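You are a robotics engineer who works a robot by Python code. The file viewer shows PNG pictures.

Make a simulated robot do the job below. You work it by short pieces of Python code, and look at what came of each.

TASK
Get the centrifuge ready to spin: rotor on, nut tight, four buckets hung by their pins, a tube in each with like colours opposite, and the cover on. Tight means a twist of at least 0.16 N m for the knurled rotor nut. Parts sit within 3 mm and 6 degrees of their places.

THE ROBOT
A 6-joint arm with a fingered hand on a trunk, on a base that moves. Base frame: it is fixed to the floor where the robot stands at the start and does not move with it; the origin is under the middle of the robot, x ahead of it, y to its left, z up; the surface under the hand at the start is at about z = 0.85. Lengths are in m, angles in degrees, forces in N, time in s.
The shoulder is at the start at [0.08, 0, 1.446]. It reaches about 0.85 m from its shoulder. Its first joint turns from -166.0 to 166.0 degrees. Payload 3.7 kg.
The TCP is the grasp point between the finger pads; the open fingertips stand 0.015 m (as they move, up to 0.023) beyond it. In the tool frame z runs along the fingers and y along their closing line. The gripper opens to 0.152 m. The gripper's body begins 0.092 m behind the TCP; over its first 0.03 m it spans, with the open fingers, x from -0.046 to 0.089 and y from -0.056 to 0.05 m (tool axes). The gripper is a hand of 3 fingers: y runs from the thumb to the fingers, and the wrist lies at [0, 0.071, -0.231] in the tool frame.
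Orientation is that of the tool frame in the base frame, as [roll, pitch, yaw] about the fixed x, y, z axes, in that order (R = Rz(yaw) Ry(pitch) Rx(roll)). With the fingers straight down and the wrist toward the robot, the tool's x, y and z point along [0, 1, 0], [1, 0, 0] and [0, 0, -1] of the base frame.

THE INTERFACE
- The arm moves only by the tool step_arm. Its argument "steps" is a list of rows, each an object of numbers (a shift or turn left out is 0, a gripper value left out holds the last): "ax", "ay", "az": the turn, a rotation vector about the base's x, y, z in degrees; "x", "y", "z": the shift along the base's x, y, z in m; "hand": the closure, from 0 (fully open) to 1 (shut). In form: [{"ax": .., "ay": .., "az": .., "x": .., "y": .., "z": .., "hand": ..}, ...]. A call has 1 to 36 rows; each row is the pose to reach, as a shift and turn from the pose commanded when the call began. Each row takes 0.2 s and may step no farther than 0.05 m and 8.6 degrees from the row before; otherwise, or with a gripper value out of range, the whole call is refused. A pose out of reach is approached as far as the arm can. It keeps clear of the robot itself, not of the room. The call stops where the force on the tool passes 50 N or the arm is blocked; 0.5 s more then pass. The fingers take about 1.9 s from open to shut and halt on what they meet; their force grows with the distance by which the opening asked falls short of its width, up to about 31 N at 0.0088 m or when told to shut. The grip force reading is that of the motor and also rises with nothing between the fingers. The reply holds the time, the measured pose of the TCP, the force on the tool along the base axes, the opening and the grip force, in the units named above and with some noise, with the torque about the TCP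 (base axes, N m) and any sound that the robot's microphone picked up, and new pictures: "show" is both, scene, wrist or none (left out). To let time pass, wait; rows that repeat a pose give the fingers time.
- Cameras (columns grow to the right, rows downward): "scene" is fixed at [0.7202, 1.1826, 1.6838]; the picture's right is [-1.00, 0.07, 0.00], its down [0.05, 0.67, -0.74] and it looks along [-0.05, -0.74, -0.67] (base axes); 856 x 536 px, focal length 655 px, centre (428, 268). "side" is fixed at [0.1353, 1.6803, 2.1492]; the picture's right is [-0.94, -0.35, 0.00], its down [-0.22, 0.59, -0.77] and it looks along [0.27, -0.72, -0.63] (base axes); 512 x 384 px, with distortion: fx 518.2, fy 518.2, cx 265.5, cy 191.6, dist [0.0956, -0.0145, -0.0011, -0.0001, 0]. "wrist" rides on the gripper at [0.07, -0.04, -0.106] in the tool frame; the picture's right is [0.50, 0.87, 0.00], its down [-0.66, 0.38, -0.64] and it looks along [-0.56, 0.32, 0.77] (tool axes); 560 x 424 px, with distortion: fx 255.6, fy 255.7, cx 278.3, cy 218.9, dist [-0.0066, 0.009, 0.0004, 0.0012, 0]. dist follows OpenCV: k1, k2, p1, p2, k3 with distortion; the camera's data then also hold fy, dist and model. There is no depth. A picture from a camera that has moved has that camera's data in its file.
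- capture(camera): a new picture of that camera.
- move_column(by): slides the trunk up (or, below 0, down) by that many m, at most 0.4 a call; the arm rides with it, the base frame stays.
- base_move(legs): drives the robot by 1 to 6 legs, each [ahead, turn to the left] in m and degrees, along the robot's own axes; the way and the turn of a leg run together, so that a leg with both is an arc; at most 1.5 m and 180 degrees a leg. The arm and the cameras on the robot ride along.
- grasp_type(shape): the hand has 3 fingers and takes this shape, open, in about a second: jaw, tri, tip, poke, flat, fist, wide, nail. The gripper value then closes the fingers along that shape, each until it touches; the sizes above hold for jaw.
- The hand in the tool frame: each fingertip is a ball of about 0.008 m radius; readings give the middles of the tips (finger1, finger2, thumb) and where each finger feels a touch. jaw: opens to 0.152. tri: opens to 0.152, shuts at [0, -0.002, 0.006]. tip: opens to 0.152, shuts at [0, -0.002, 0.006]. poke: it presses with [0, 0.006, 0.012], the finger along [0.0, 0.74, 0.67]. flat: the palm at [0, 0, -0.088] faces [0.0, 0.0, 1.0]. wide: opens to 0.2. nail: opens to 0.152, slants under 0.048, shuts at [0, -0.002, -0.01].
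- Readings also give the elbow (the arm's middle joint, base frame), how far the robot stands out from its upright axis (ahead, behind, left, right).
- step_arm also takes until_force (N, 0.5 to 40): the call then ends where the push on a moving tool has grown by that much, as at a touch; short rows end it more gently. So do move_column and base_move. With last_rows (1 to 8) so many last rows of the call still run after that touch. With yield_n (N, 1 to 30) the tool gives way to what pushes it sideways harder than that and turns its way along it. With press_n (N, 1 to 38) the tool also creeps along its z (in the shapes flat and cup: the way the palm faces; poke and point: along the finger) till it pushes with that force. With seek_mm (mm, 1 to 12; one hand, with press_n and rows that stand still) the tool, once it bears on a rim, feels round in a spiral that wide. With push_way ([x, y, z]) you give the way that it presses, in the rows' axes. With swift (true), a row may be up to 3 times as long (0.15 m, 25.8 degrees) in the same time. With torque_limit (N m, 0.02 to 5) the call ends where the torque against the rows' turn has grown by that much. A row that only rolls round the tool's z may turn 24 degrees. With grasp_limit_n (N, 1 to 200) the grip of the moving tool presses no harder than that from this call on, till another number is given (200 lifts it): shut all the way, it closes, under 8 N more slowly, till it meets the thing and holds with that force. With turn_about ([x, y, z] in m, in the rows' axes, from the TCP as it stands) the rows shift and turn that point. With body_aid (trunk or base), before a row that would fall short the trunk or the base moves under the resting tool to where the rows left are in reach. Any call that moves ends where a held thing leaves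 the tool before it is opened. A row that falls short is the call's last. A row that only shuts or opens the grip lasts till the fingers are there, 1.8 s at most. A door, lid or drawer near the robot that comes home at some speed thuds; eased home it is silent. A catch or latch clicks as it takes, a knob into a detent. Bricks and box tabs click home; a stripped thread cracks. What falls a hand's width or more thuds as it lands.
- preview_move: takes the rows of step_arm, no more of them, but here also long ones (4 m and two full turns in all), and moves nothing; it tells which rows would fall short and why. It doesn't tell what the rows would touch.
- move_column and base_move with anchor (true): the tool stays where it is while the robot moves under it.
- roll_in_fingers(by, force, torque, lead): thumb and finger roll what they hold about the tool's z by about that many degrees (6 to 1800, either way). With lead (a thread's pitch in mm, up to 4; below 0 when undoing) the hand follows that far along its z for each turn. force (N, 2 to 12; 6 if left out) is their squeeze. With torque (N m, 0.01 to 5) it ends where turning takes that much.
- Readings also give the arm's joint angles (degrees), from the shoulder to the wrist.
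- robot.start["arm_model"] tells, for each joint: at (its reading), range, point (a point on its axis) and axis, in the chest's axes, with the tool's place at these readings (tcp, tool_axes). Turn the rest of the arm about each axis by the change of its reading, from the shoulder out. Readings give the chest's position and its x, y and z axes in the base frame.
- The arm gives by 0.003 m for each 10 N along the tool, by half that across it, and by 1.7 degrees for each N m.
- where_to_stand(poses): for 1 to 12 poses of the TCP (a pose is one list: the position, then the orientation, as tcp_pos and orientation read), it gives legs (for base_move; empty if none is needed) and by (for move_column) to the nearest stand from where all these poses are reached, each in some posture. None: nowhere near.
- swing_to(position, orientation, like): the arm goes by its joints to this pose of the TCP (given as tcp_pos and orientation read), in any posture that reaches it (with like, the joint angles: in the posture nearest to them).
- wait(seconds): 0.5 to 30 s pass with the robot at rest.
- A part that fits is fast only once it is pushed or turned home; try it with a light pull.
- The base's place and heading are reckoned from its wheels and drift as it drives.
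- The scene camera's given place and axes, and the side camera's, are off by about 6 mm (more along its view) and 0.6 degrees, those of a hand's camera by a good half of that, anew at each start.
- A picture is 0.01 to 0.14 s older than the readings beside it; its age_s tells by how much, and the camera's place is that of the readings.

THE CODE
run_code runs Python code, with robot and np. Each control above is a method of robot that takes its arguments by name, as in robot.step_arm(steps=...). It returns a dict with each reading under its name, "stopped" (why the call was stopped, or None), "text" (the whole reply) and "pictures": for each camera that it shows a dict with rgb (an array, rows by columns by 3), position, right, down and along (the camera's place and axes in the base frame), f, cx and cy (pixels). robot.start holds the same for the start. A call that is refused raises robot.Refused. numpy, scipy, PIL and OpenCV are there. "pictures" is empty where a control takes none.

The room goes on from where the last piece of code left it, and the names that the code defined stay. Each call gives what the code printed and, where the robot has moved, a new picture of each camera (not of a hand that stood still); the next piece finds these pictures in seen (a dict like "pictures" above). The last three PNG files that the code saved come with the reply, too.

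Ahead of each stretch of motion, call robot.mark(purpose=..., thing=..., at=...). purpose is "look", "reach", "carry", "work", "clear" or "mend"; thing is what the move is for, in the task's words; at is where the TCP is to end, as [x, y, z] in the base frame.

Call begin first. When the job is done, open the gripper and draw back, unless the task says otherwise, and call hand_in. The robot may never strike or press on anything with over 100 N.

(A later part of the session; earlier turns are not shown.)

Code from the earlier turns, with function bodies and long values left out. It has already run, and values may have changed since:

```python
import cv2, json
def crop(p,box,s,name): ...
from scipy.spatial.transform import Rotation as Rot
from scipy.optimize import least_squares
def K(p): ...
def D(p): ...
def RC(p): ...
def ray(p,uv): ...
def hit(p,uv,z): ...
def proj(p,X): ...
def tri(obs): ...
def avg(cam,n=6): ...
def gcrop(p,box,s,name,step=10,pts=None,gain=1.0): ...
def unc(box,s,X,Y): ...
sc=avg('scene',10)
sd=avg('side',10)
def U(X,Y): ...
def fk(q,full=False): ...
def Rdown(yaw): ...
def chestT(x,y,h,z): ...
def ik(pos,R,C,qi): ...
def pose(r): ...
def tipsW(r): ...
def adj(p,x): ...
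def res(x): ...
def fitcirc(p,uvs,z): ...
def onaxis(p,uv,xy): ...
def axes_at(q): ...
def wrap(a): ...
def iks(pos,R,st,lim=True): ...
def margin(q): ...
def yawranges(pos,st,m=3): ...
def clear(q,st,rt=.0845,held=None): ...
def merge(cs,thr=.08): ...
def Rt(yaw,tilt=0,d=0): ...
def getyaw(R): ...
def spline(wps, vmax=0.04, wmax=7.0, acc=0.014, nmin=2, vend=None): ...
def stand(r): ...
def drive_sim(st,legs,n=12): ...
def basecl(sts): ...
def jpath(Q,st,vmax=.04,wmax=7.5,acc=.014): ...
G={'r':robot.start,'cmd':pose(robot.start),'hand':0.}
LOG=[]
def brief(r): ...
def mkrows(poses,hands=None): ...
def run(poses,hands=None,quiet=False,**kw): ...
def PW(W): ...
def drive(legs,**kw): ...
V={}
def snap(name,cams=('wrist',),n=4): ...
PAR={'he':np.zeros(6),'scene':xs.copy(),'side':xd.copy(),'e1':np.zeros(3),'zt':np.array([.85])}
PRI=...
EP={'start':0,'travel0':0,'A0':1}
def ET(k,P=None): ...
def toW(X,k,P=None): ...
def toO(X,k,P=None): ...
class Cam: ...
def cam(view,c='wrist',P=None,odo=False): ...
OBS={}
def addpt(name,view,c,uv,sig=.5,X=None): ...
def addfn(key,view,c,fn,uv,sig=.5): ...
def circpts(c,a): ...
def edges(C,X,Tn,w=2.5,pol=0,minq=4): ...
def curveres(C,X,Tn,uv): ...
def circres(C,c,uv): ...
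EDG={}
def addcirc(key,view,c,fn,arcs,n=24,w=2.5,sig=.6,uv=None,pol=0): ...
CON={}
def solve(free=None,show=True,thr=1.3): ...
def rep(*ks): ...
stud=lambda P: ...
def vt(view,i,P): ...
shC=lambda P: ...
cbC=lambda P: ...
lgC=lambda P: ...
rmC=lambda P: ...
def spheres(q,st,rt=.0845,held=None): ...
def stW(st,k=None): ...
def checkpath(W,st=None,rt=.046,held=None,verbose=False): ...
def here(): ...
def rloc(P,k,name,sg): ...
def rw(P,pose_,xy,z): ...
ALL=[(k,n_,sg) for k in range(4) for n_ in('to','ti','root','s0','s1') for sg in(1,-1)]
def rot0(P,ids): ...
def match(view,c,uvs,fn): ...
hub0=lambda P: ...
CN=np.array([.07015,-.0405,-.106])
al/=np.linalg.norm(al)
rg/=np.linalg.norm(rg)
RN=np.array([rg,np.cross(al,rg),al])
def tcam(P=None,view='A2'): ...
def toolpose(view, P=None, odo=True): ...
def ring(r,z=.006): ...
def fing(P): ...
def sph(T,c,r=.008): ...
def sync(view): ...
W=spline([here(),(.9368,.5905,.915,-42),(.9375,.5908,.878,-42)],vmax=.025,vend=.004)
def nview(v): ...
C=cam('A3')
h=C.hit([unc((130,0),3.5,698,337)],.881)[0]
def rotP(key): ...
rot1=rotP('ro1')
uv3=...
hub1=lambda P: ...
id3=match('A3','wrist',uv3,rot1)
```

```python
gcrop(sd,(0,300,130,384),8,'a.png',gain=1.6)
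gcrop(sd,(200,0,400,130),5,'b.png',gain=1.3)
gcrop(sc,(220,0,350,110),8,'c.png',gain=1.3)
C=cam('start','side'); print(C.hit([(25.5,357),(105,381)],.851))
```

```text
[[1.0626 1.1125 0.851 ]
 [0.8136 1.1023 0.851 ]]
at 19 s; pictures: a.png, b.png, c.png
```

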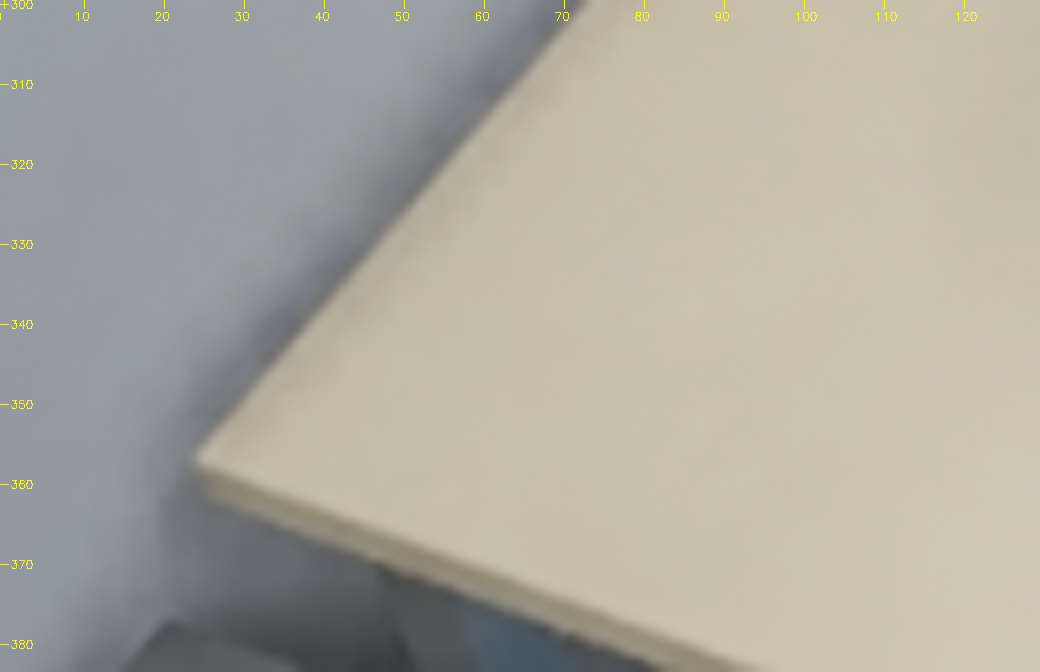

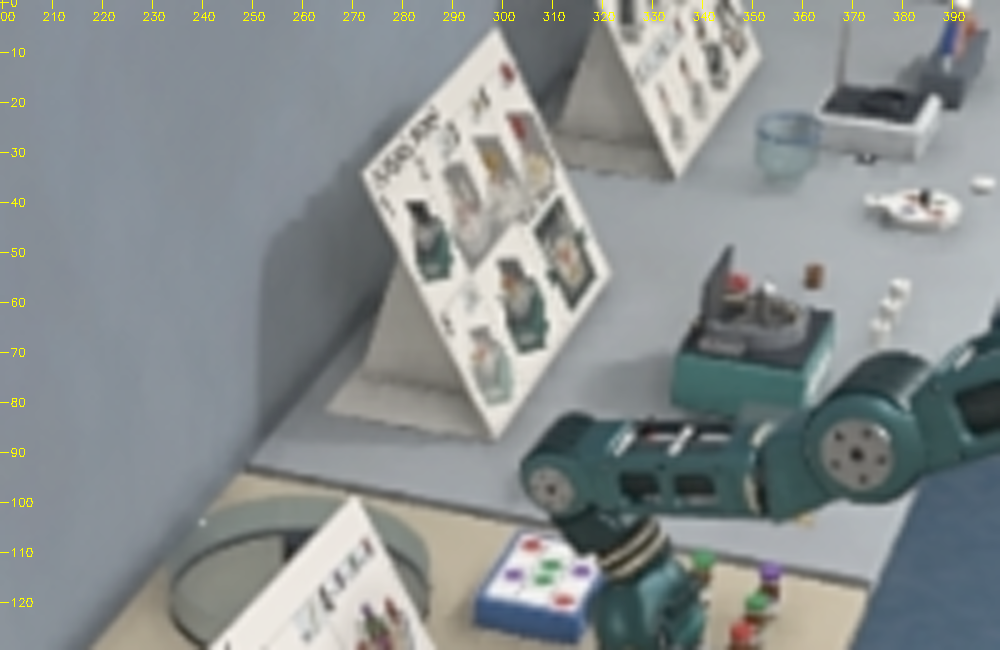

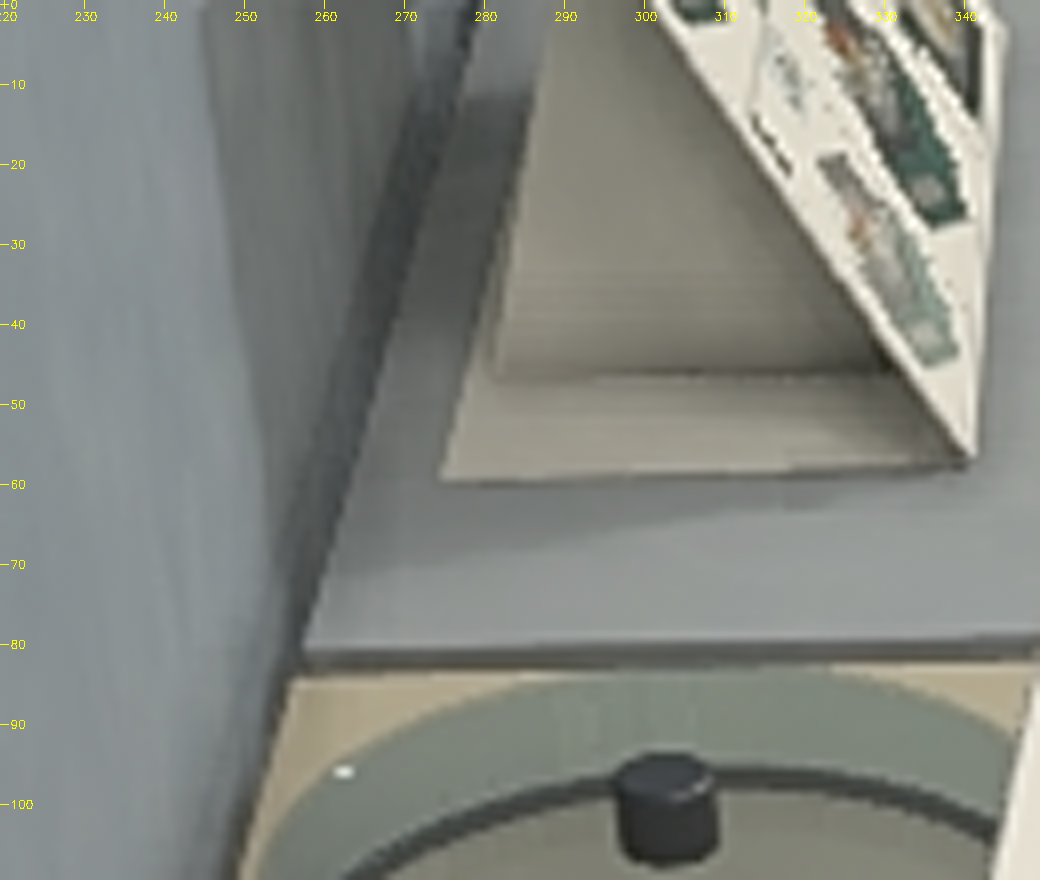

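```python
sync('A3'); hubO=toO(hub1(PAR),1); yw=-43; u_=np.array([np.cos(np.radians(yw+90)),np.sin(np.radians(yw+90))])
tgt=hubO[:2]-.0555*u_; print(tgt)
W=spline([here(),(.941,.565,.8815,-42.3),(tgt[0],tgt[1],.8785,yw)],vmax=.012,acc=.006,vend=.003)
hands=list(np.clip(.58*(1-np.arange(1,len(W)+1)/6),0,1))
for w,h in zip(W,hands):
    T=ring(.008+.0763*(1-h))@Rt(*w[3:]).T+w[:3]; print(w[:4],round(h,2),np.linalg.norm(T[:,:2]-hubO[:2],axis=1)-.0236)
checkpath(W,st=(*stand(G['r'])[:3],1.43),rt=.084)
print(robot.preview_move(steps=mkrows(PW(W),hands))['text'])
```

```text
[0.9471 0.5193]
[  0.9395   0.5876   0.879  -42.0296] 0.48 [0.0117 0.0756 0.0408]
[  0.94     0.5786   0.8804 -42.1309] 0.39 [0.0201 0.0794 0.0363]
[  0.9409   0.5668   0.8815 -42.2759] 0.29 [0.0344 0.0832 0.0294]
[  0.9419   0.555    0.8815 -42.4356] 0.19 [0.0509 0.0878 0.0231]
[  0.9433   0.5433   0.8811 -42.6076] 0.1 [0.0683 0.0931 0.0178]
[  0.9448   0.5329   0.8804 -42.7701] 0.0 [0.0849 0.099  0.0153]
[  0.946    0.5255   0.8795 -42.893 ] 0.0 [0.0922 0.0985 0.0094]
[  0.9468   0.521    0.8788 -42.9707] 0.0 [0.0967 0.0983 0.0063]
[  0.9471   0.5193   0.8785 -43.    ] 0.0 [0.0983 0.0983 0.0052]
9 rows; qmin [ 31.  40.   0.  33.  34. -57. 112.] qmax [ 39.  43.   0.  41.  38. -54. 121.] maxstep 2.0
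{'wall': (0.007, 'cam'), 'table': (0.015, 'tip')}
every row is in reach
fingertips at the last pose, as now bent (base frame): [[0.958, 0.482, 0.873], [0.907, 0.529, 0.873], [0.974, 0.549, 0.873]]
at 19 s; pictures: scene, wrist, side
```

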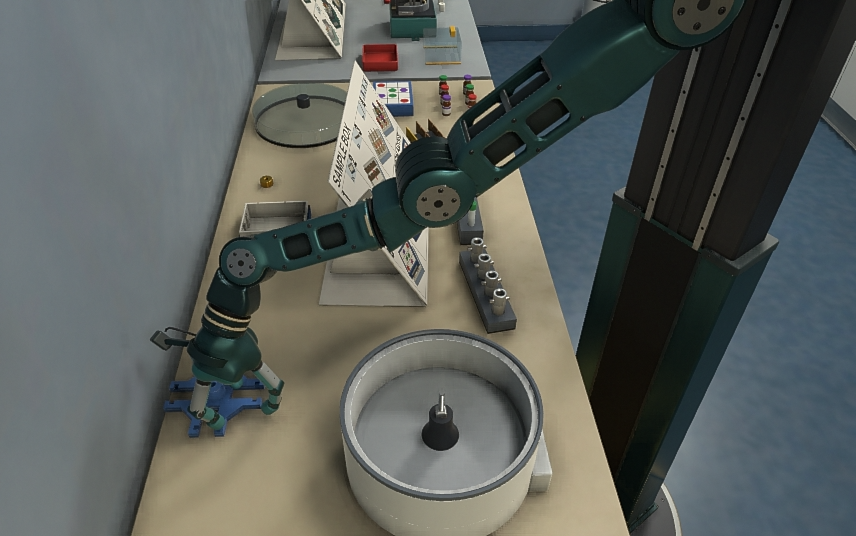

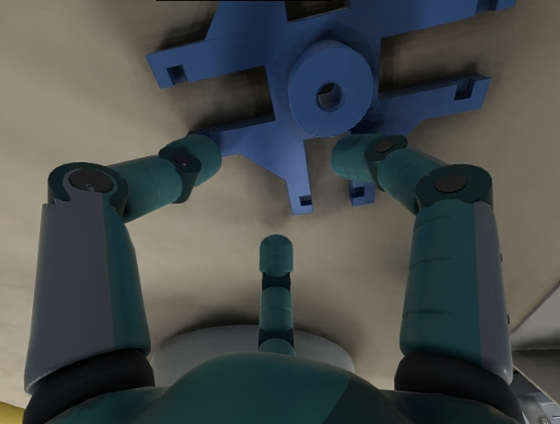

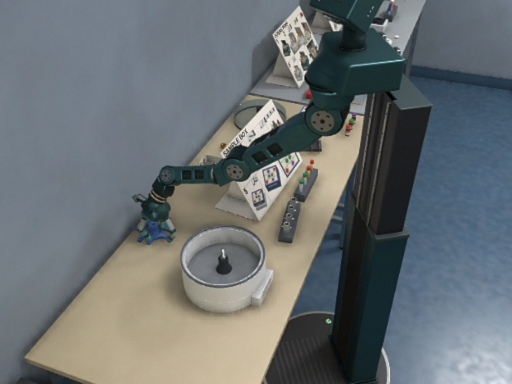

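```python
print('camera corner odo',toO(cam('A3','scene').hit([(150,339.5)],.992)[0],1))
robot.mark(purpose='mend',thing='rotor',at=[float(tgt[0]),float(tgt[1]),.8785])
r=run(PW(W),hands,until_force=4); snap('A4',('wrist','scene')); EP['A4']=1; nview('A4'); print(r['fingertips'])
gcrop(V['A4']['wrist'],(0,0,560,424),2,'b.png',pts=np.vstack([cam('A4').proj(rot1(PAR,ALL)),cam('A4').proj(hub1(PAR))]),step=40,gain=1.3)
```

```text
camera corner odo [1.0437 0.5669 0.992 ]
t 23.0 stop None | p [0.9465, 0.5207, 0.8798] o [180.0, 0.0, -42.9] F [0.4, 0.5, 0.7] T [-0.03, -0.01, -0.03] w 0.1513 gf 0.1 q [39.2, 47.5, 0.0, 20.0, 42.3, -48.9, 104.4] cz 1.4464
    {"joints allow a turn about the tool's z of": [40.0, 0.0]}
[[0.0733, 0.0415, 0.0067], [-0.0731, 0.042, 0.0065], [-0.0002, -0.0851, 0.0053]]
at 23 s; pictures: scene, wrist, side, b.png
```

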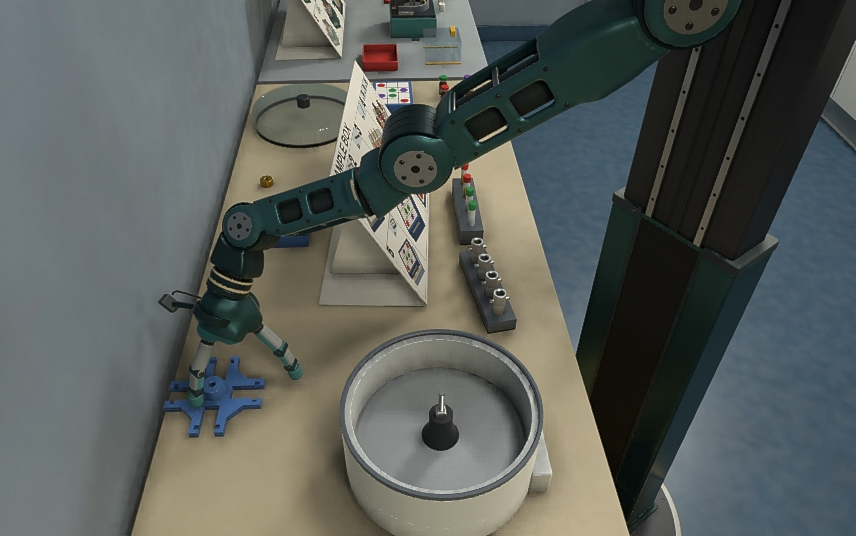

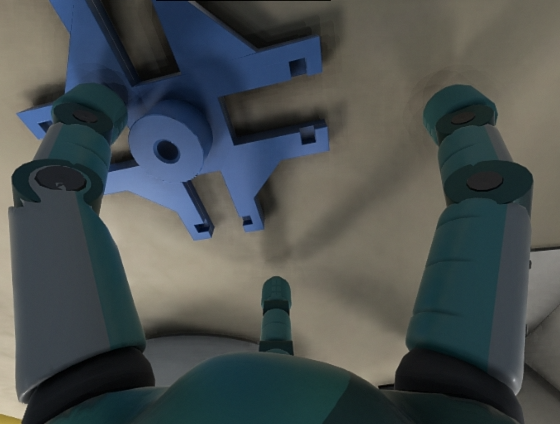

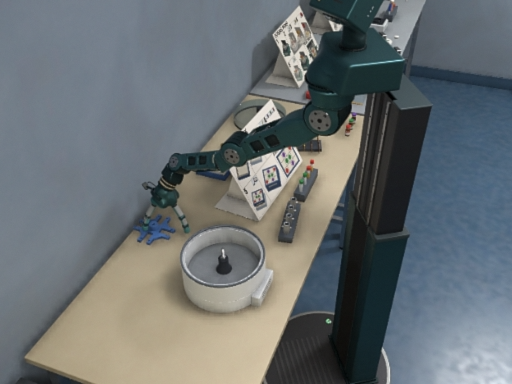

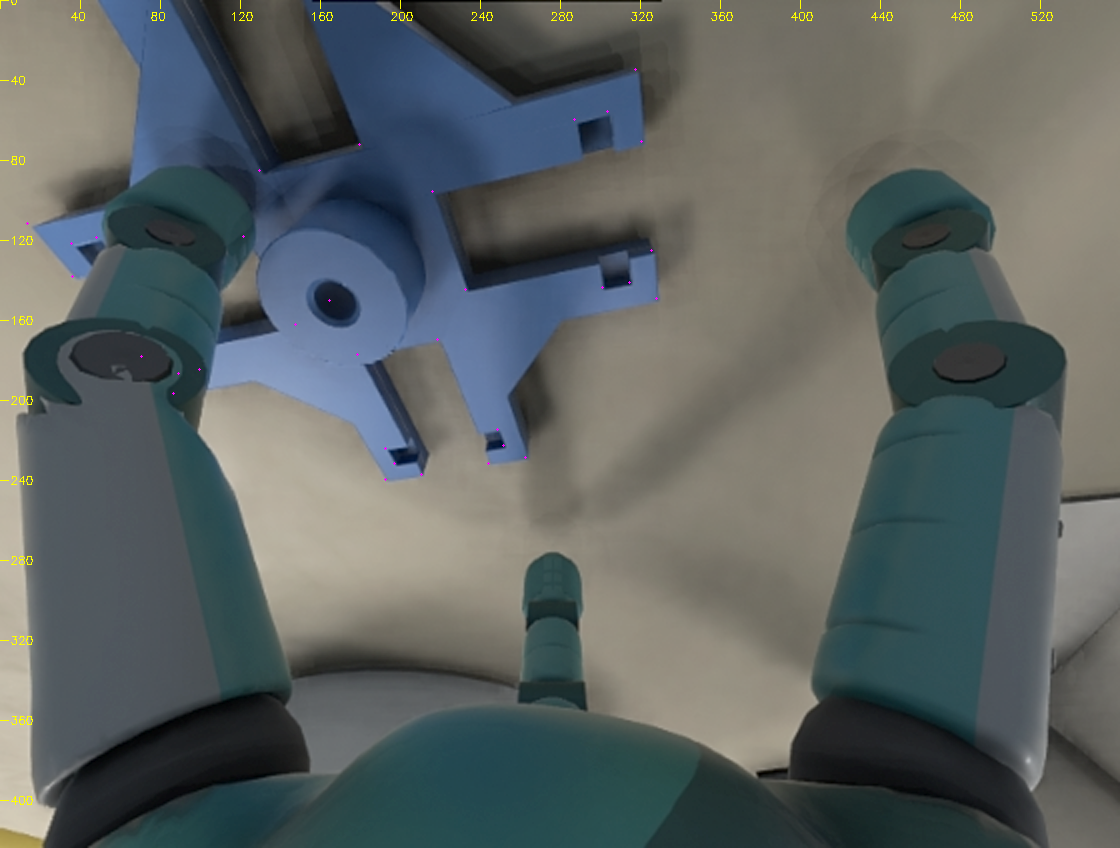

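```python
uv4=np.array([unc((0,0),2,*t) for t in[(638,70),(644,143),(577,121),(581,155),(362,146),(437,192),(469,290),(655,250),(658,298),(604,289),(631,284),(527,460),(489,464),(423,476),(388,480),(440,342),(33,226),(77,277)]])
id4=match('A4','wrist',uv4,rot1); addfn('rot','A4','wrist',lambda P:rot1(P,id4),uv4,.7); addfn('hub','A4','wrist',hub1,unc((0,0),2,334,302),.5)
solve(); rep('he','rd','ro1','zt','n_A3','n_A4')
p,R=toolpose('A4'); hT=R.T@(toO(hub1(PAR),1)-p); print(p,'hub in tool',hT)
sync('A4')
if abs(hT[0])<.003:
    p1=p+R@[hT[0],0,0]; p1[2]=min(p[2],PAR['zt'][0]+PAR['rd'][7]+.0185)
    hs=[0,.08,.16,.24,.32,.40,.48,.56,.62,.62]
    r=run([(p1,R)]*len(hs),hs,grasp_limit_n=15); print(r['text'])
```

```text
cost 87.3 n 583
  high ('hub', 'A3', 'wrist') 2.36 [3.3 0.1]
  high ('rot', 'A4', 'wrist') 4.05 
he [ 0.0006  0.003   0.0019 -0.0003 -0.0046  0.0011] +- [0.0003 0.0012 0.0014 0.0022 0.0022 0.0022]
rd [0.0716 0.0119 0.0248 0.0241 0.0583 0.0652 0.0189 0.0087 0.0206 0.0156] +- [0.0003 0.0001 0.0001 0.0001 0.0002 0.0003 0.0001 0.001  0.0004 0.0001]
ro1 [ 0.9901  0.5406 -0.0268] +- [0.0023 0.0034 0.0044]
zt [0.8517] +- [0.0015]
n_A3 [-0.0002 -0.0003 -0.0009 -0.0007  0.0003  0.0006] +- [0.0006 0.0006 0.0005 0.0015 0.0014 0.0014]
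n_A4 [ 0.0002  0.0003  0.0003 -0.0002  0.0005 -0.    ] +- [0.0006 0.0006 0.0004 0.0014 0.0014 0.0013]
[0.9459 0.5196 0.8788] hub in tool [ 0.0009 -0.0555 -0.0022]
t 28.8 stop None | p [0.9482, 0.5201, 0.8786] o [180.0, -0.1, -43.0] F [0.6, 0.4, 0.6] T [-0.02, 0.03, -0.01] w 0.0593 gf 0.0 q [39.3, 48.8, 0.0, 17.1, 43.3, -47.8, 102.9] cz 1.4464
    {'mean force': [0.22, 0.16, -0.02], "joints allow a turn about the tool's z of": [40.0, 0.0]}
time_s: 28.8
tcp_pos: [0.9482, 0.5201, 0.8786]
orientation: [180.0, -0.1, -43.0]
contact_force: [0.6, 0.4, 0.6]
mean force: [0.22, 0.16, -0.02]
torque: [-0.02, 0.03, -0.01]
gripper_width: 0.0593
grip_force: 0.0
shape: jaw
fingertips: [[0.0326, 0.0177, 0.0055], [-0.0322, 0.0185, 0.0064], [0.0, -0.0386, 0.0058]]
joint angles: [39.3, 48.8, 0.0, 17.1, 43.3, -47.8, 102.9]
elbow: [0.6757, 0.4888, 1.2468]
joints allow a turn about the tool's z of: [40.0, 0.0]
trunk travel left (down, up): [-0.807, 0.033]
robot x, y, heading: [0.3316, 0.4699, 33.8]
stands out: [0.617, 0.268, 0.304, 0.389]
chest position: [0.3291, 0.4678, 1.4464]
chest axes: [[0.8286, 0.5599, -0.0001], [-0.5599, 0.8286, 0.0001], [0.0001, -0.0001, 1.0]]
at 29 s; pictures: scene, wrist, side
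```

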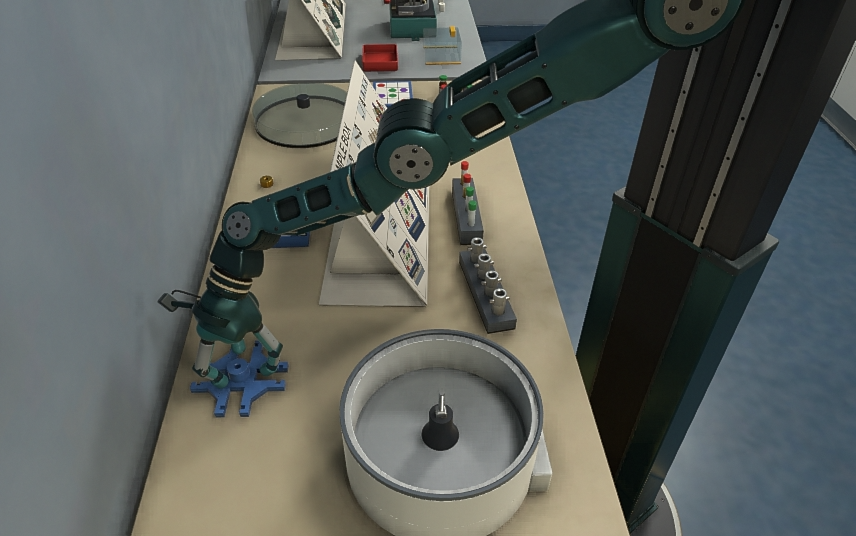

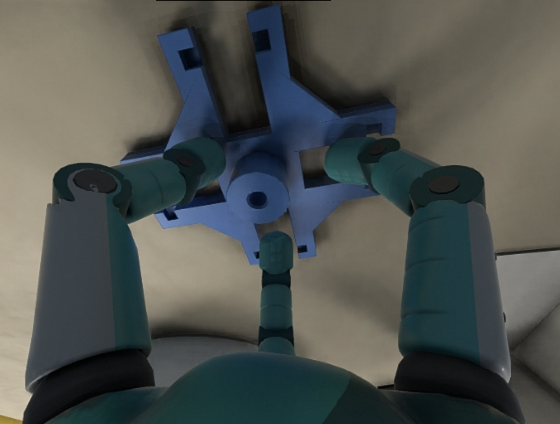

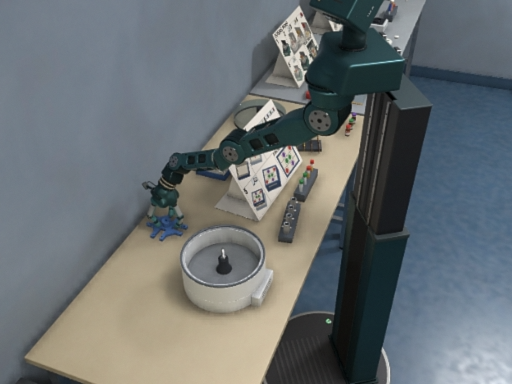

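```python
print(tcam().hit([(256.5,199.5)],-.002))
robot.mark(purpose='reach',thing='rotor',at=[float(v) for v in G['cmd'][0]])
r=run([G['cmd']],[1.0],grasp_limit_n=20); print(r['text'])
snap('A5',('wrist','scene')); EP['A5']=1; nview('A5')
gcrop(V['A5']['wrist'],(110,0,450,300),3.3,'b.png',step=20,gain=1.4)
```

```text
[[-0.003  -0.0095 -0.002 ]]
t 31.7 stop None | p [0.9481, 0.5202, 0.8782] o [180.0, -0.1, -43.0] F [-0.5, -0.4, -0.4] T [0.0, -0.03, 0.03] w 0.0325 gf 15.6 q [39.3, 48.7, 0.0, 17.2, 43.4, -47.8, 102.8] cz 1.4464
    {'mean force': [0.13, -0.23, 0.03], 'touch': [[0.0075, 0.0005, 0.0046], [-0.0098, 0.0027, 0.005], [0.0005, -0.026, 0.0059]], "joints allow a turn about the tool's z of": [40.0, 0.0]}
time_s: 31.7
tcp_pos: [0.9481, 0.5202, 0.8782]
orientation: [180.0, -0.1, -43.0]
contact_force: [-0.5, -0.4, -0.4]
mean force: [0.13, -0.23, 0.03]
torque: [0.0, -0.03, 0.03]
gripper_width: 0.0325
grip_force: 15.6
shape: jaw
fingertips: [[0.0098, 0.0054, 0.0041], [-0.013, 0.0082, 0.005], [0.0001, -0.0313, 0.0061]]
touch: [[0.0075, 0.0005, 0.0046], [-0.0098, 0.0027, 0.005], [0.0005, -0.026, 0.0059]]
joint angles: [39.3, 48.7, 0.0, 17.2, 43.4, -47.8, 102.8]
elbow: [0.6757, 0.4888, 1.2468]
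joints allow a turn about the tool's z of: [40.0, 0.0]
trunk travel left (down, up): [-0.807, 0.033]
robot x, y, heading: [0.3316, 0.4699, 33.8]
stands out: [0.617, 0.268, 0.304, 0.389]
chest position: [0.3292, 0.4677, 1.4464]
chest axes: [[0.8286, 0.5599, -0.0001], [-0.5599, 0.8286, 0.0002], [0.0002, -0.0001, 1.0]]
at 32 s; pictures: scene, wrist, side, b.png
```

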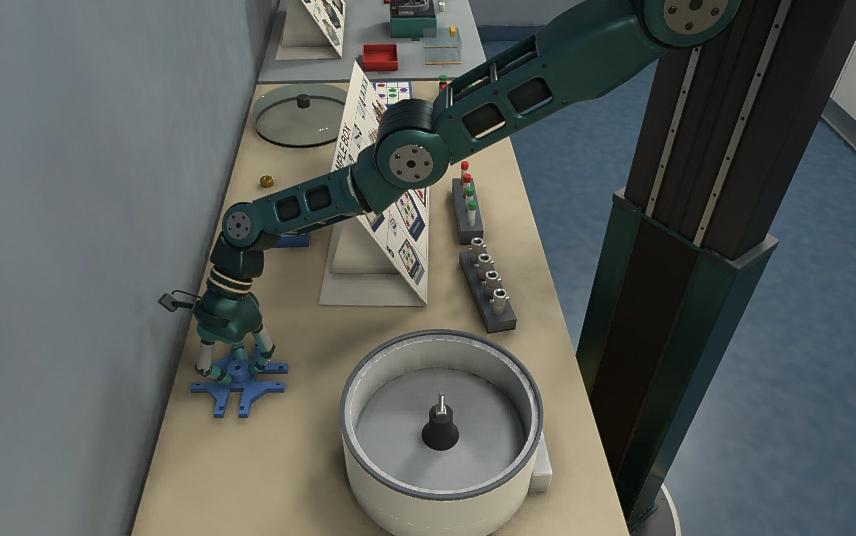

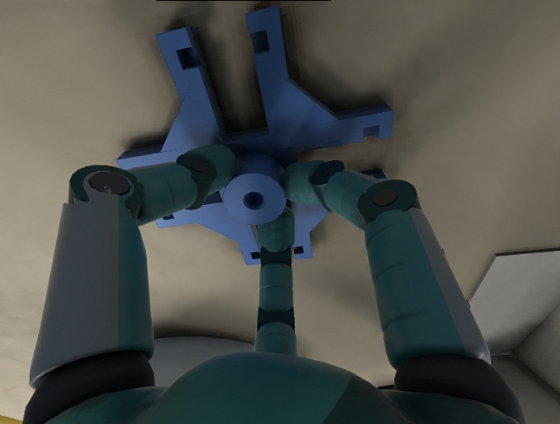

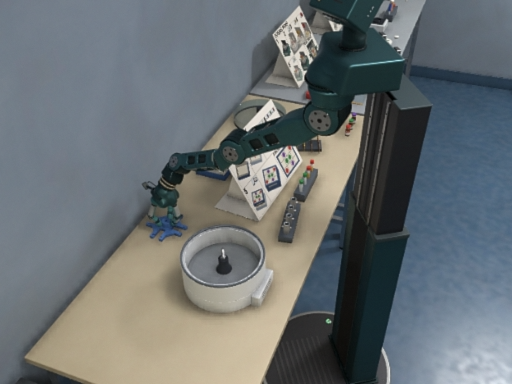

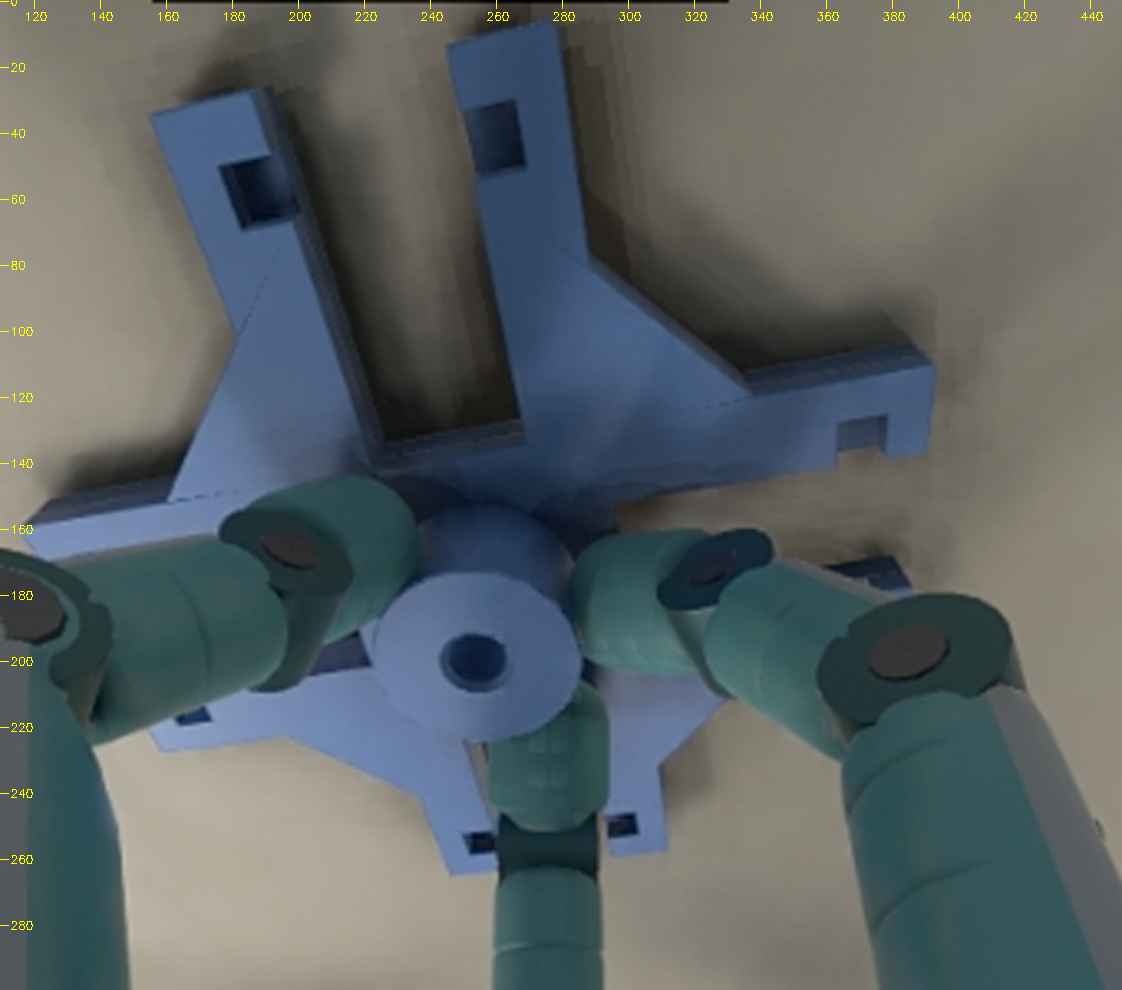

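```python
id4=match('A4','wrist',uv4,rot1)
b33=(110,0)
uv5=np.array([unc(b33,3.3,*t) for t in[(150,116),(252,89),(218,166),(243,231),(446,44),(556,21),(515,99),(527,168),(373,468),(524,443),(935,365),(926,453),(837,422),(888,414),(617,505),(667,850),(612,857),(452,876),(160,753),(637,812),(638,835),(24,524)]])
# rotor pose in the tool frame: x,y,z of plate top centre, and rotation vector
def rotT(x,ids,P=None):
    P=P or PAR; Rm=Rot.from_rotvec([x[3],x[4],0]).as_matrix()@Rot.from_euler('z',x[5]).as_matrix()@np.diag([1,-1,-1])
    L=np.array([np.r_[rloc(P,*i),0] if i!='hub' else [0,0,P['rd'][8]] for i in ids]); return L@Rm.T+x[:3]
def fit_inhand(uv,hubuv,x0,ids=None):
    T=tcam()
    for it in range(2):
        if ids is None or it:
            u=T.proj(rotT(x0,ALL)); ids=[ALL[np.argmin(np.linalg.norm(u-q,axis=1))] for q in uv]
        s=least_squares(lambda x:(T.proj(rotT(x,ids+['hub']))-np.vstack([uv,hubuv])).ravel(),x0,loss='soft_l1',x_scale=.001); x0=s.x
    print('in hand',x0[:3],np.degrees(x0[3:]),'rms',np.sqrt(np.mean(s.fun**2))); return x0,ids
solve(show=True)
xin,id5=fit_inhand(uv5,unc(b33,3.3,474,662),np.array([-.0035,-.0105,.018,0,0,np.radians(-43)]))
p,R=toolpose('A5'); print('rotor world yaw',np.degrees(-xin[5])+getyaw(R),'plate top z',(p+R@xin[:3])[2])
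sync('A5'); spO=toO(stud(PAR),1); print(spO)
yw=-42.5; off=Rdown(yw)@xin[:3]; hov=np.r_[spO[:2]-off[:2],spO[2]+.014+.0087-off[2]]; print(hov)
h=here(); W=spline([h,(h[0]-.004,h[1]+.002,.915,-43),(.90,.548,.99,-43),(.79,.603,1.04,-42.8),(*hov,yw)],vmax=.035,acc=.01,vend=.006)
checkpath(W,rt=.024,held=(.088,.027))
print(robot.preview_move(steps=mkrows(PW(W)))['text'])
```

```text
cost 87.3 n 589
  high ('hub', 'A3', 'wrist') 2.36 [3.3 0.1]
  high ('rot', 'A4', 'wrist') 4.05 
in hand [-0.0037 -0.0105  0.0183] [ -0.4157  -0.0909 -40.2809] rms 0.42463764403623894
rotor world yaw -2.629810692280259 plate top z 0.8602552045384395
[0.6476 0.6841 0.9986]
[0.6433 0.6739 1.0396]
17 rows; qmin [  5.  -2.   0.  27.  12. -99. 108.] qmax [ 39.  45.   0. 139.  40. -52. 167.] maxstep 13.0
{'wall': (0.008, 'cam'), 'table': (0.006, 'held'), 'bowl': (0.022, 'held'), 'stud': (0.016, 'held')}
every row is in reach
fingertips at the last pose, as now bent (base frame): [[0.648, 0.663, 1.035], [0.63, 0.677, 1.035], [0.665, 0.697, 1.034]]
at 32 s; pictures: scene, wrist, side
```

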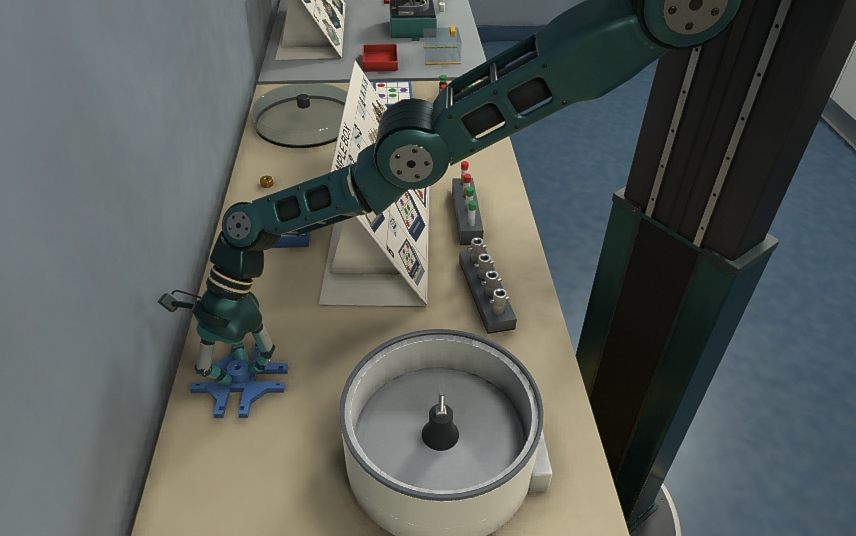

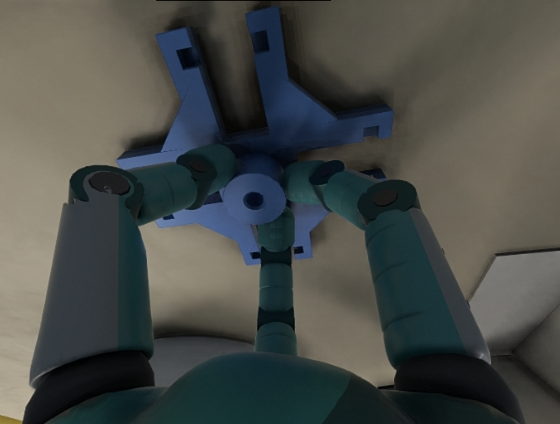

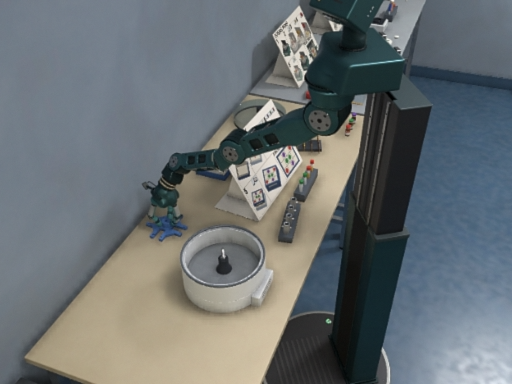

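```python
yw=-39.5; off=Rdown(yw)@xin[:3]; hov=np.r_[spO[:2]-off[:2],spO[2]+.014+.0087-off[2]]
W=spline([h,(h[0]-.004,h[1]+.002,.915,-43),(.905,.545,1.0,-42.5),(.79,.603,1.048,-41.5),(*hov,yw)],vmax=.035,acc=.01,vend=.006)
checkpath(W,rt=.024,held=(.088,.027))
robot.mark(purpose='carry',thing='rotor',at=[float(hov[0]),float(hov[1]),.982])
r=run(PW(W)); print(r['fingertips'])
snap('A6',('wrist','scene')); EP['A6']=1; nview('A6')
C=cam('A6'); a=np.linspace(0,6.28,60)
gcrop(V['A6']['wrist'],(90,0,470,300),3,'b.png',step=20,gain=1.2,pts=np.vstack([tcam().proj(rotT(xin,ALL+['hub'])),C.proj(circpts(cbC(PAR),a)),C.proj(circpts(shC(PAR),a))]))
gcrop(V['A6']['scene'],(360,310,520,470),6,'a.png',gain=1.3)
```

```text
17 rows; qmin [   6.   -2.    0.   27.   15. -101.  108.] qmax [ 39.  45.   0. 138.  40. -52. 164.] maxstep 13.0
{'wall': (0.009, 'cam'), 'table': (0.006, 'held'), 'bowl': (0.033, 'held'), 'stud': (0.02, 'held')}
t 35.6 stop None | p [0.6455, 0.6737, 1.041] o [179.9, 0.2, -39.5] F [-0.5, 0.0, -2.6] T [-0.04, 0.0, 0.02] w 0.0318 gf 20.2 q [6.7, -1.6, 0.0, 138.4, 14.9, -98.8, 164.3] cz 1.4464
    {'touch': [[0.0075, 0.0004, 0.0051], [-0.009, 0.0032, 0.0042], [0.0001, -0.0275, 0.006]], "joints allow a turn about the tool's z of": [0.0, -40.0]}
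[[0.0088, 0.0042, 0.0045], [-0.0117, 0.007, 0.0041], [0.0001, -0.0317, 0.0064]]
at 36 s; pictures: scene, wrist, side, b.png, a.png
```

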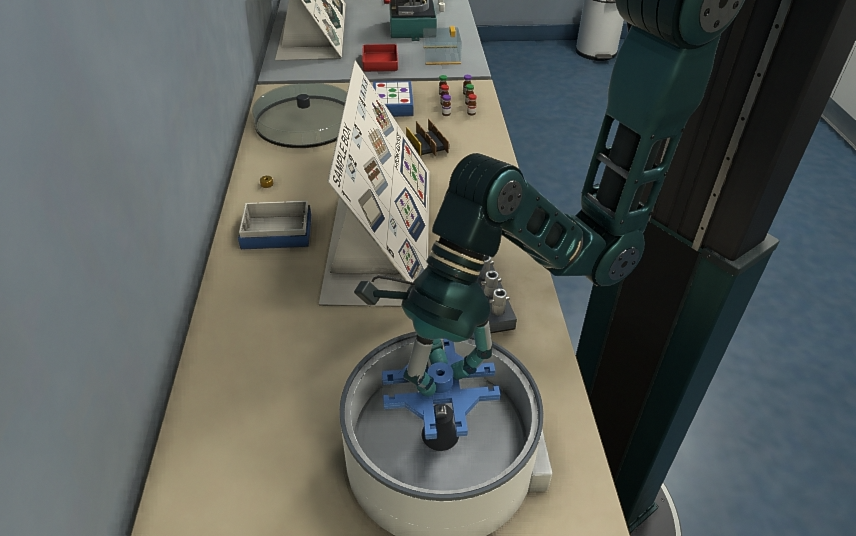

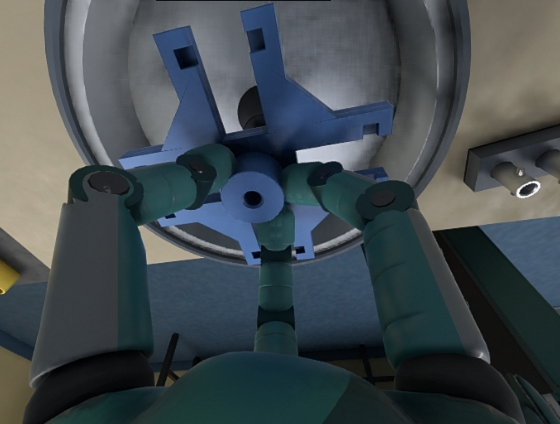

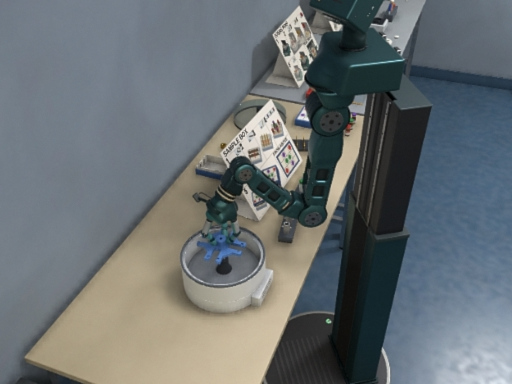

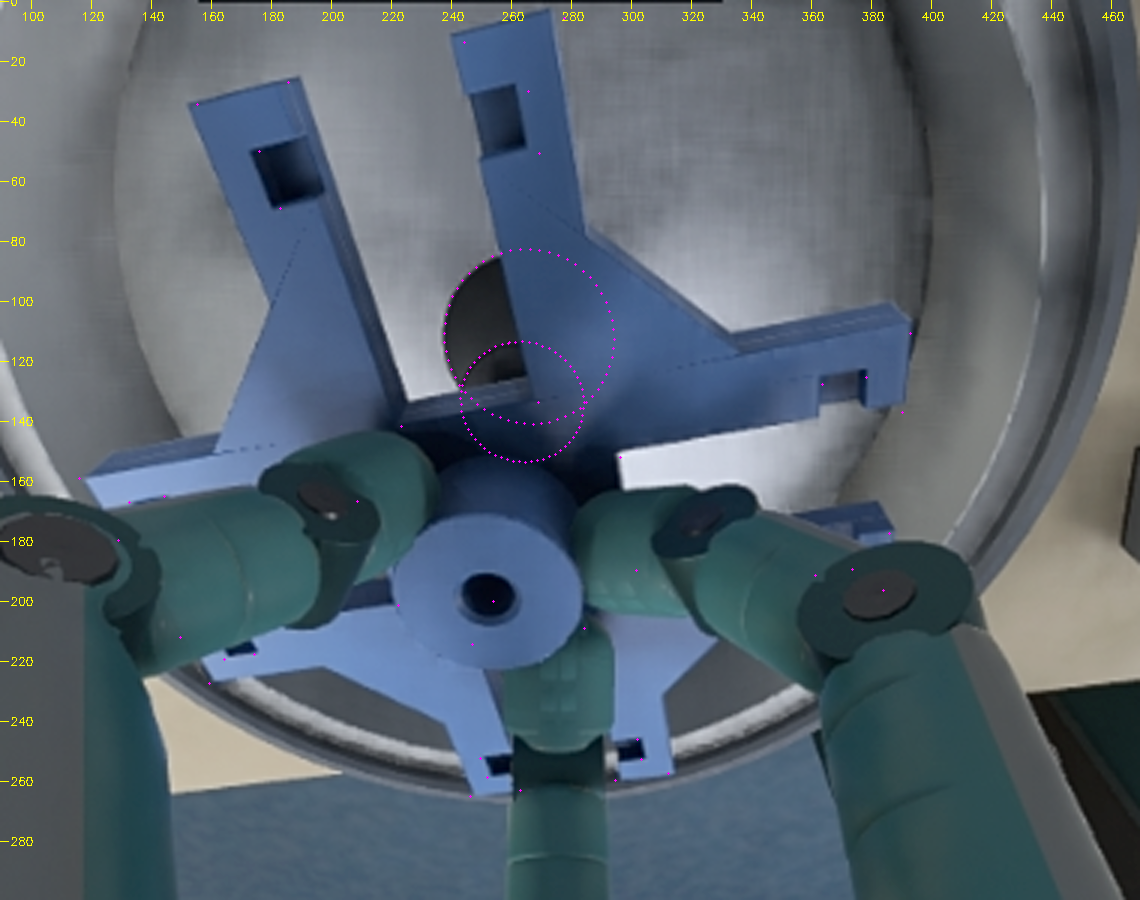

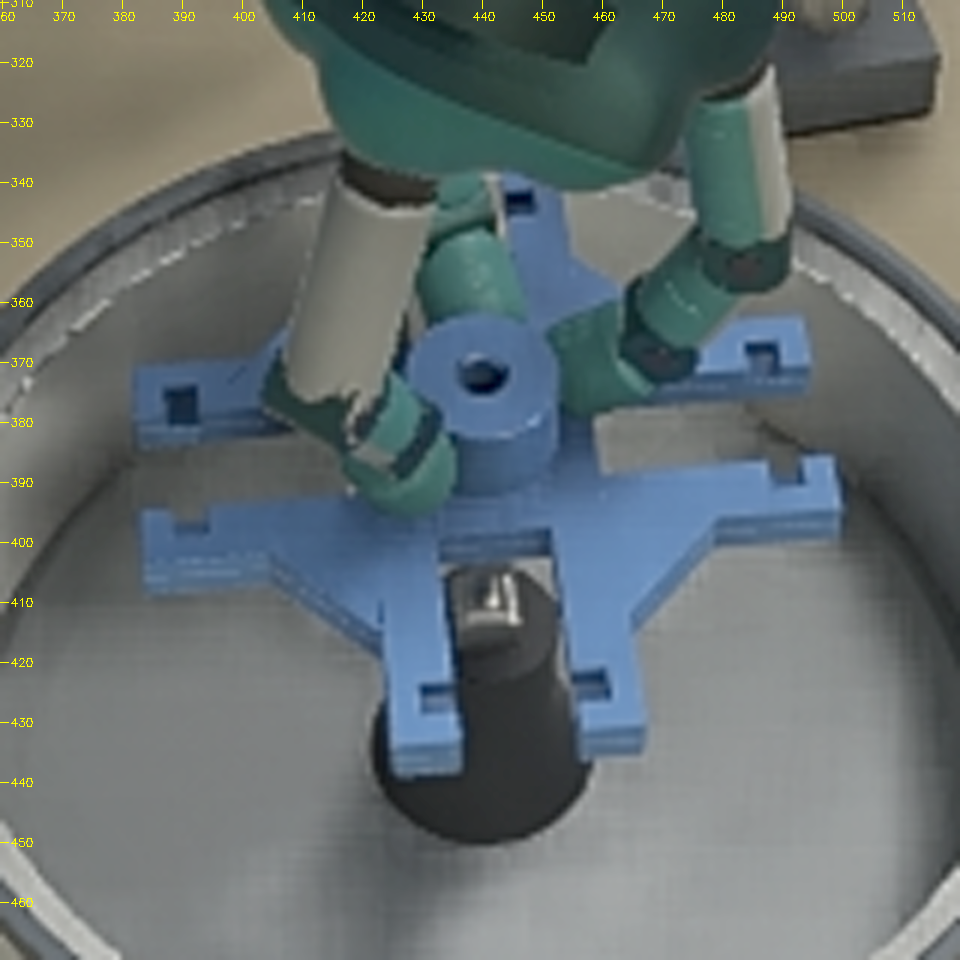

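```python
uv6=np.array([unc((90,0),3,*t) for t in[(188,105),(283,81),(250,151),(272,210),(451,35),(546,11),(515,84),(527,147),(401,424),(533,401),(910,320),(905,401),(819,376),(867,369),(617,454),(675,772),(620,779),(473,796),(213,682),(644,738),(645,758),(83,477)]])
hub6=unc((90,0),3,488,596)
xin,id6=fit_inhand(uv6,hub6,xin)
p,R=toolpose('A6')
def rotW(x,ids,P):
    Rm=Rot.from_rotvec([x[3],x[4],0]).as_matrix()@Rot.from_euler('z',x[5]).as_matrix()
    L=np.array([np.r_[rloc(P,*i),0] if i!='hub' else [0,0,P['rd'][8]] for i in ids]); return L@Rm.T+x[:3]
PAR['r6']=np.r_[toW(p+R@xin[:3],1),0,0,np.radians(getyaw(R))-xin[5]+PAR['e1'][2]]
addfn('rot','A6','wrist',lambda P:rotW(P['r6'],id6+['hub'],P),np.vstack([uv6,hub6]),.5)
us6=np.array([unc((360,310),6,*t) for t in[(133,369),(137,424),(141,511),(144,566),(391,744),(459,741),(580,730),(646,725),(840,506),(834,455),(810,364),(803,317),(440,536),(551,528),(602,476)]])
is6=match('A6','scene',us6,lambda P,ids:rotW(P['r6'],ids,P))
addfn('rot','A6','scene',lambda P:rotW(P['r6'],is6+['hub'],P),np.vstack([us6,unc((360,310),6,483,374)]),.4)
addcirc('cb','A6','wrist',cbC,[(5,100)],14)
PAR['rim']=np.array([.972,.136])
addcirc('rim','A0','wrist',rmC,None,uv=[unc((0,0),2,*t) for t in[(225,220),(245,90),(280,15),(904,210),(885,85),(855,15),(450,523),(690,513)]],sig=1.)
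addcirc('rim','start','scene',rmC,None,uv=[unc((330,320),5,*t) for t in[(550,44),(51,460),(1065,460),(230,140),(880,140)]],sig=1.)
solve(['rim','r6'],show=False)
addcirc('rim','A0','wrist',rmC,[(-95,-20),(20,95),(150,170),(190,210)],10,sig=.8); addcirc('rim','A6','wrist',rmC,[(-100,-40),(30,100),(140,165),(185,210)],10,sig=.8)
addcirc('rim','start','scene',rmC,[(-175,-5)],20,sig=.8); addcirc('rim','A1','wrist',rmC,[(-150,-80),(140,170)],10,sig=.8)
OBS.pop(('rot','A4','wrist')); OBS.pop(('ledge','start','scene')); PAR.pop('ledge')
solve(); rep('he','rd','rim','sp','spz','r6','n_A6')
x=PAR['r6']; bot=rotW(x,[(0,'root',1),(2,'root',1)],PAR).mean(0)
print('rotor minus stud',x[:2]-PAR['sp'],'z',x[2],'tilt deg',np.degrees(x[3:5]),'yaw W',np.degrees(x[5]))
gcrop(V['A6']['wrist'],(0,0,560,424),2,'b.png',step=40,pts=np.vstack([EDG[('rim','A6','wrist')],EDG[('cb','A6','wrist')]]))
# square drive yaw from scene and wrist
C=cam('start','scene'); q_=C.hit([unc((425,395),26,*t) for t in[(297,295),(312,515),(505,280),(548,485),(350,465),(505,452)]],.964); print([np.degrees(np.arctan2(*(q_[b]-q_[a])[[1,0]])) for a,b in[(0,1),(2,3),(5,4)]])
gcrop(V['A6']['scene'],(425,395,460,430),26,'a.png',step=5,gain=1.2)
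```

```text
in hand [-0.0034 -0.0109  0.0183] [ -1.6601   0.3022 -41.523 ] rms 0.5558992598962085
cost 107.7 n 730
  high ('hub', 'A3', 'wrist') 2.41 [3.4 0.4]
  high ('rim', 'A1', 'wrist') 1.31 
he [ 0.0006  0.0021  0.0013  0.004  -0.0046  0.0005] +- [0.0003 0.0011 0.0013 0.002  0.002  0.0021]
rd [0.0717 0.0119 0.0249 0.024  0.0583 0.0654 0.0189 0.0087 0.0204 0.0156] +- [0.0002 0.0001 0.0001 0.0001 0.0002 0.0002 0.0001 0.001  0.0003 0.0001]
rim [0.972  0.1341] +- [0.0016 0.0006]
sp [0.6551 0.669 ] +- [0.002  0.0028]
spz [0.9989 0.9554 0.9074] +- [0.0015 0.0015 0.0016]
r6 [ 0.6576  0.6696  1.0213 -0.0248  0.0205  0.0174] +- [0.002  0.0028 0.0014 0.0036 0.003  0.0037]
n_A6 [ 0.0002 -0.0001 -0.      0.0007 -0.0005 -0.0007] +- [0.0006 0.0005 0.0004 0.0013 0.0014 0.0015]
rotor minus stud [0.0026 0.0006] z 1.021255241130144 tilt deg [-1.4182  1.174 ] yaw W 0.9972447821967685
[np.float64(88.40649098335962), np.float64(94.52800322273792), np.float64(1.8221077053477208)]
at 36 s; pictures: b.png, a.png
```

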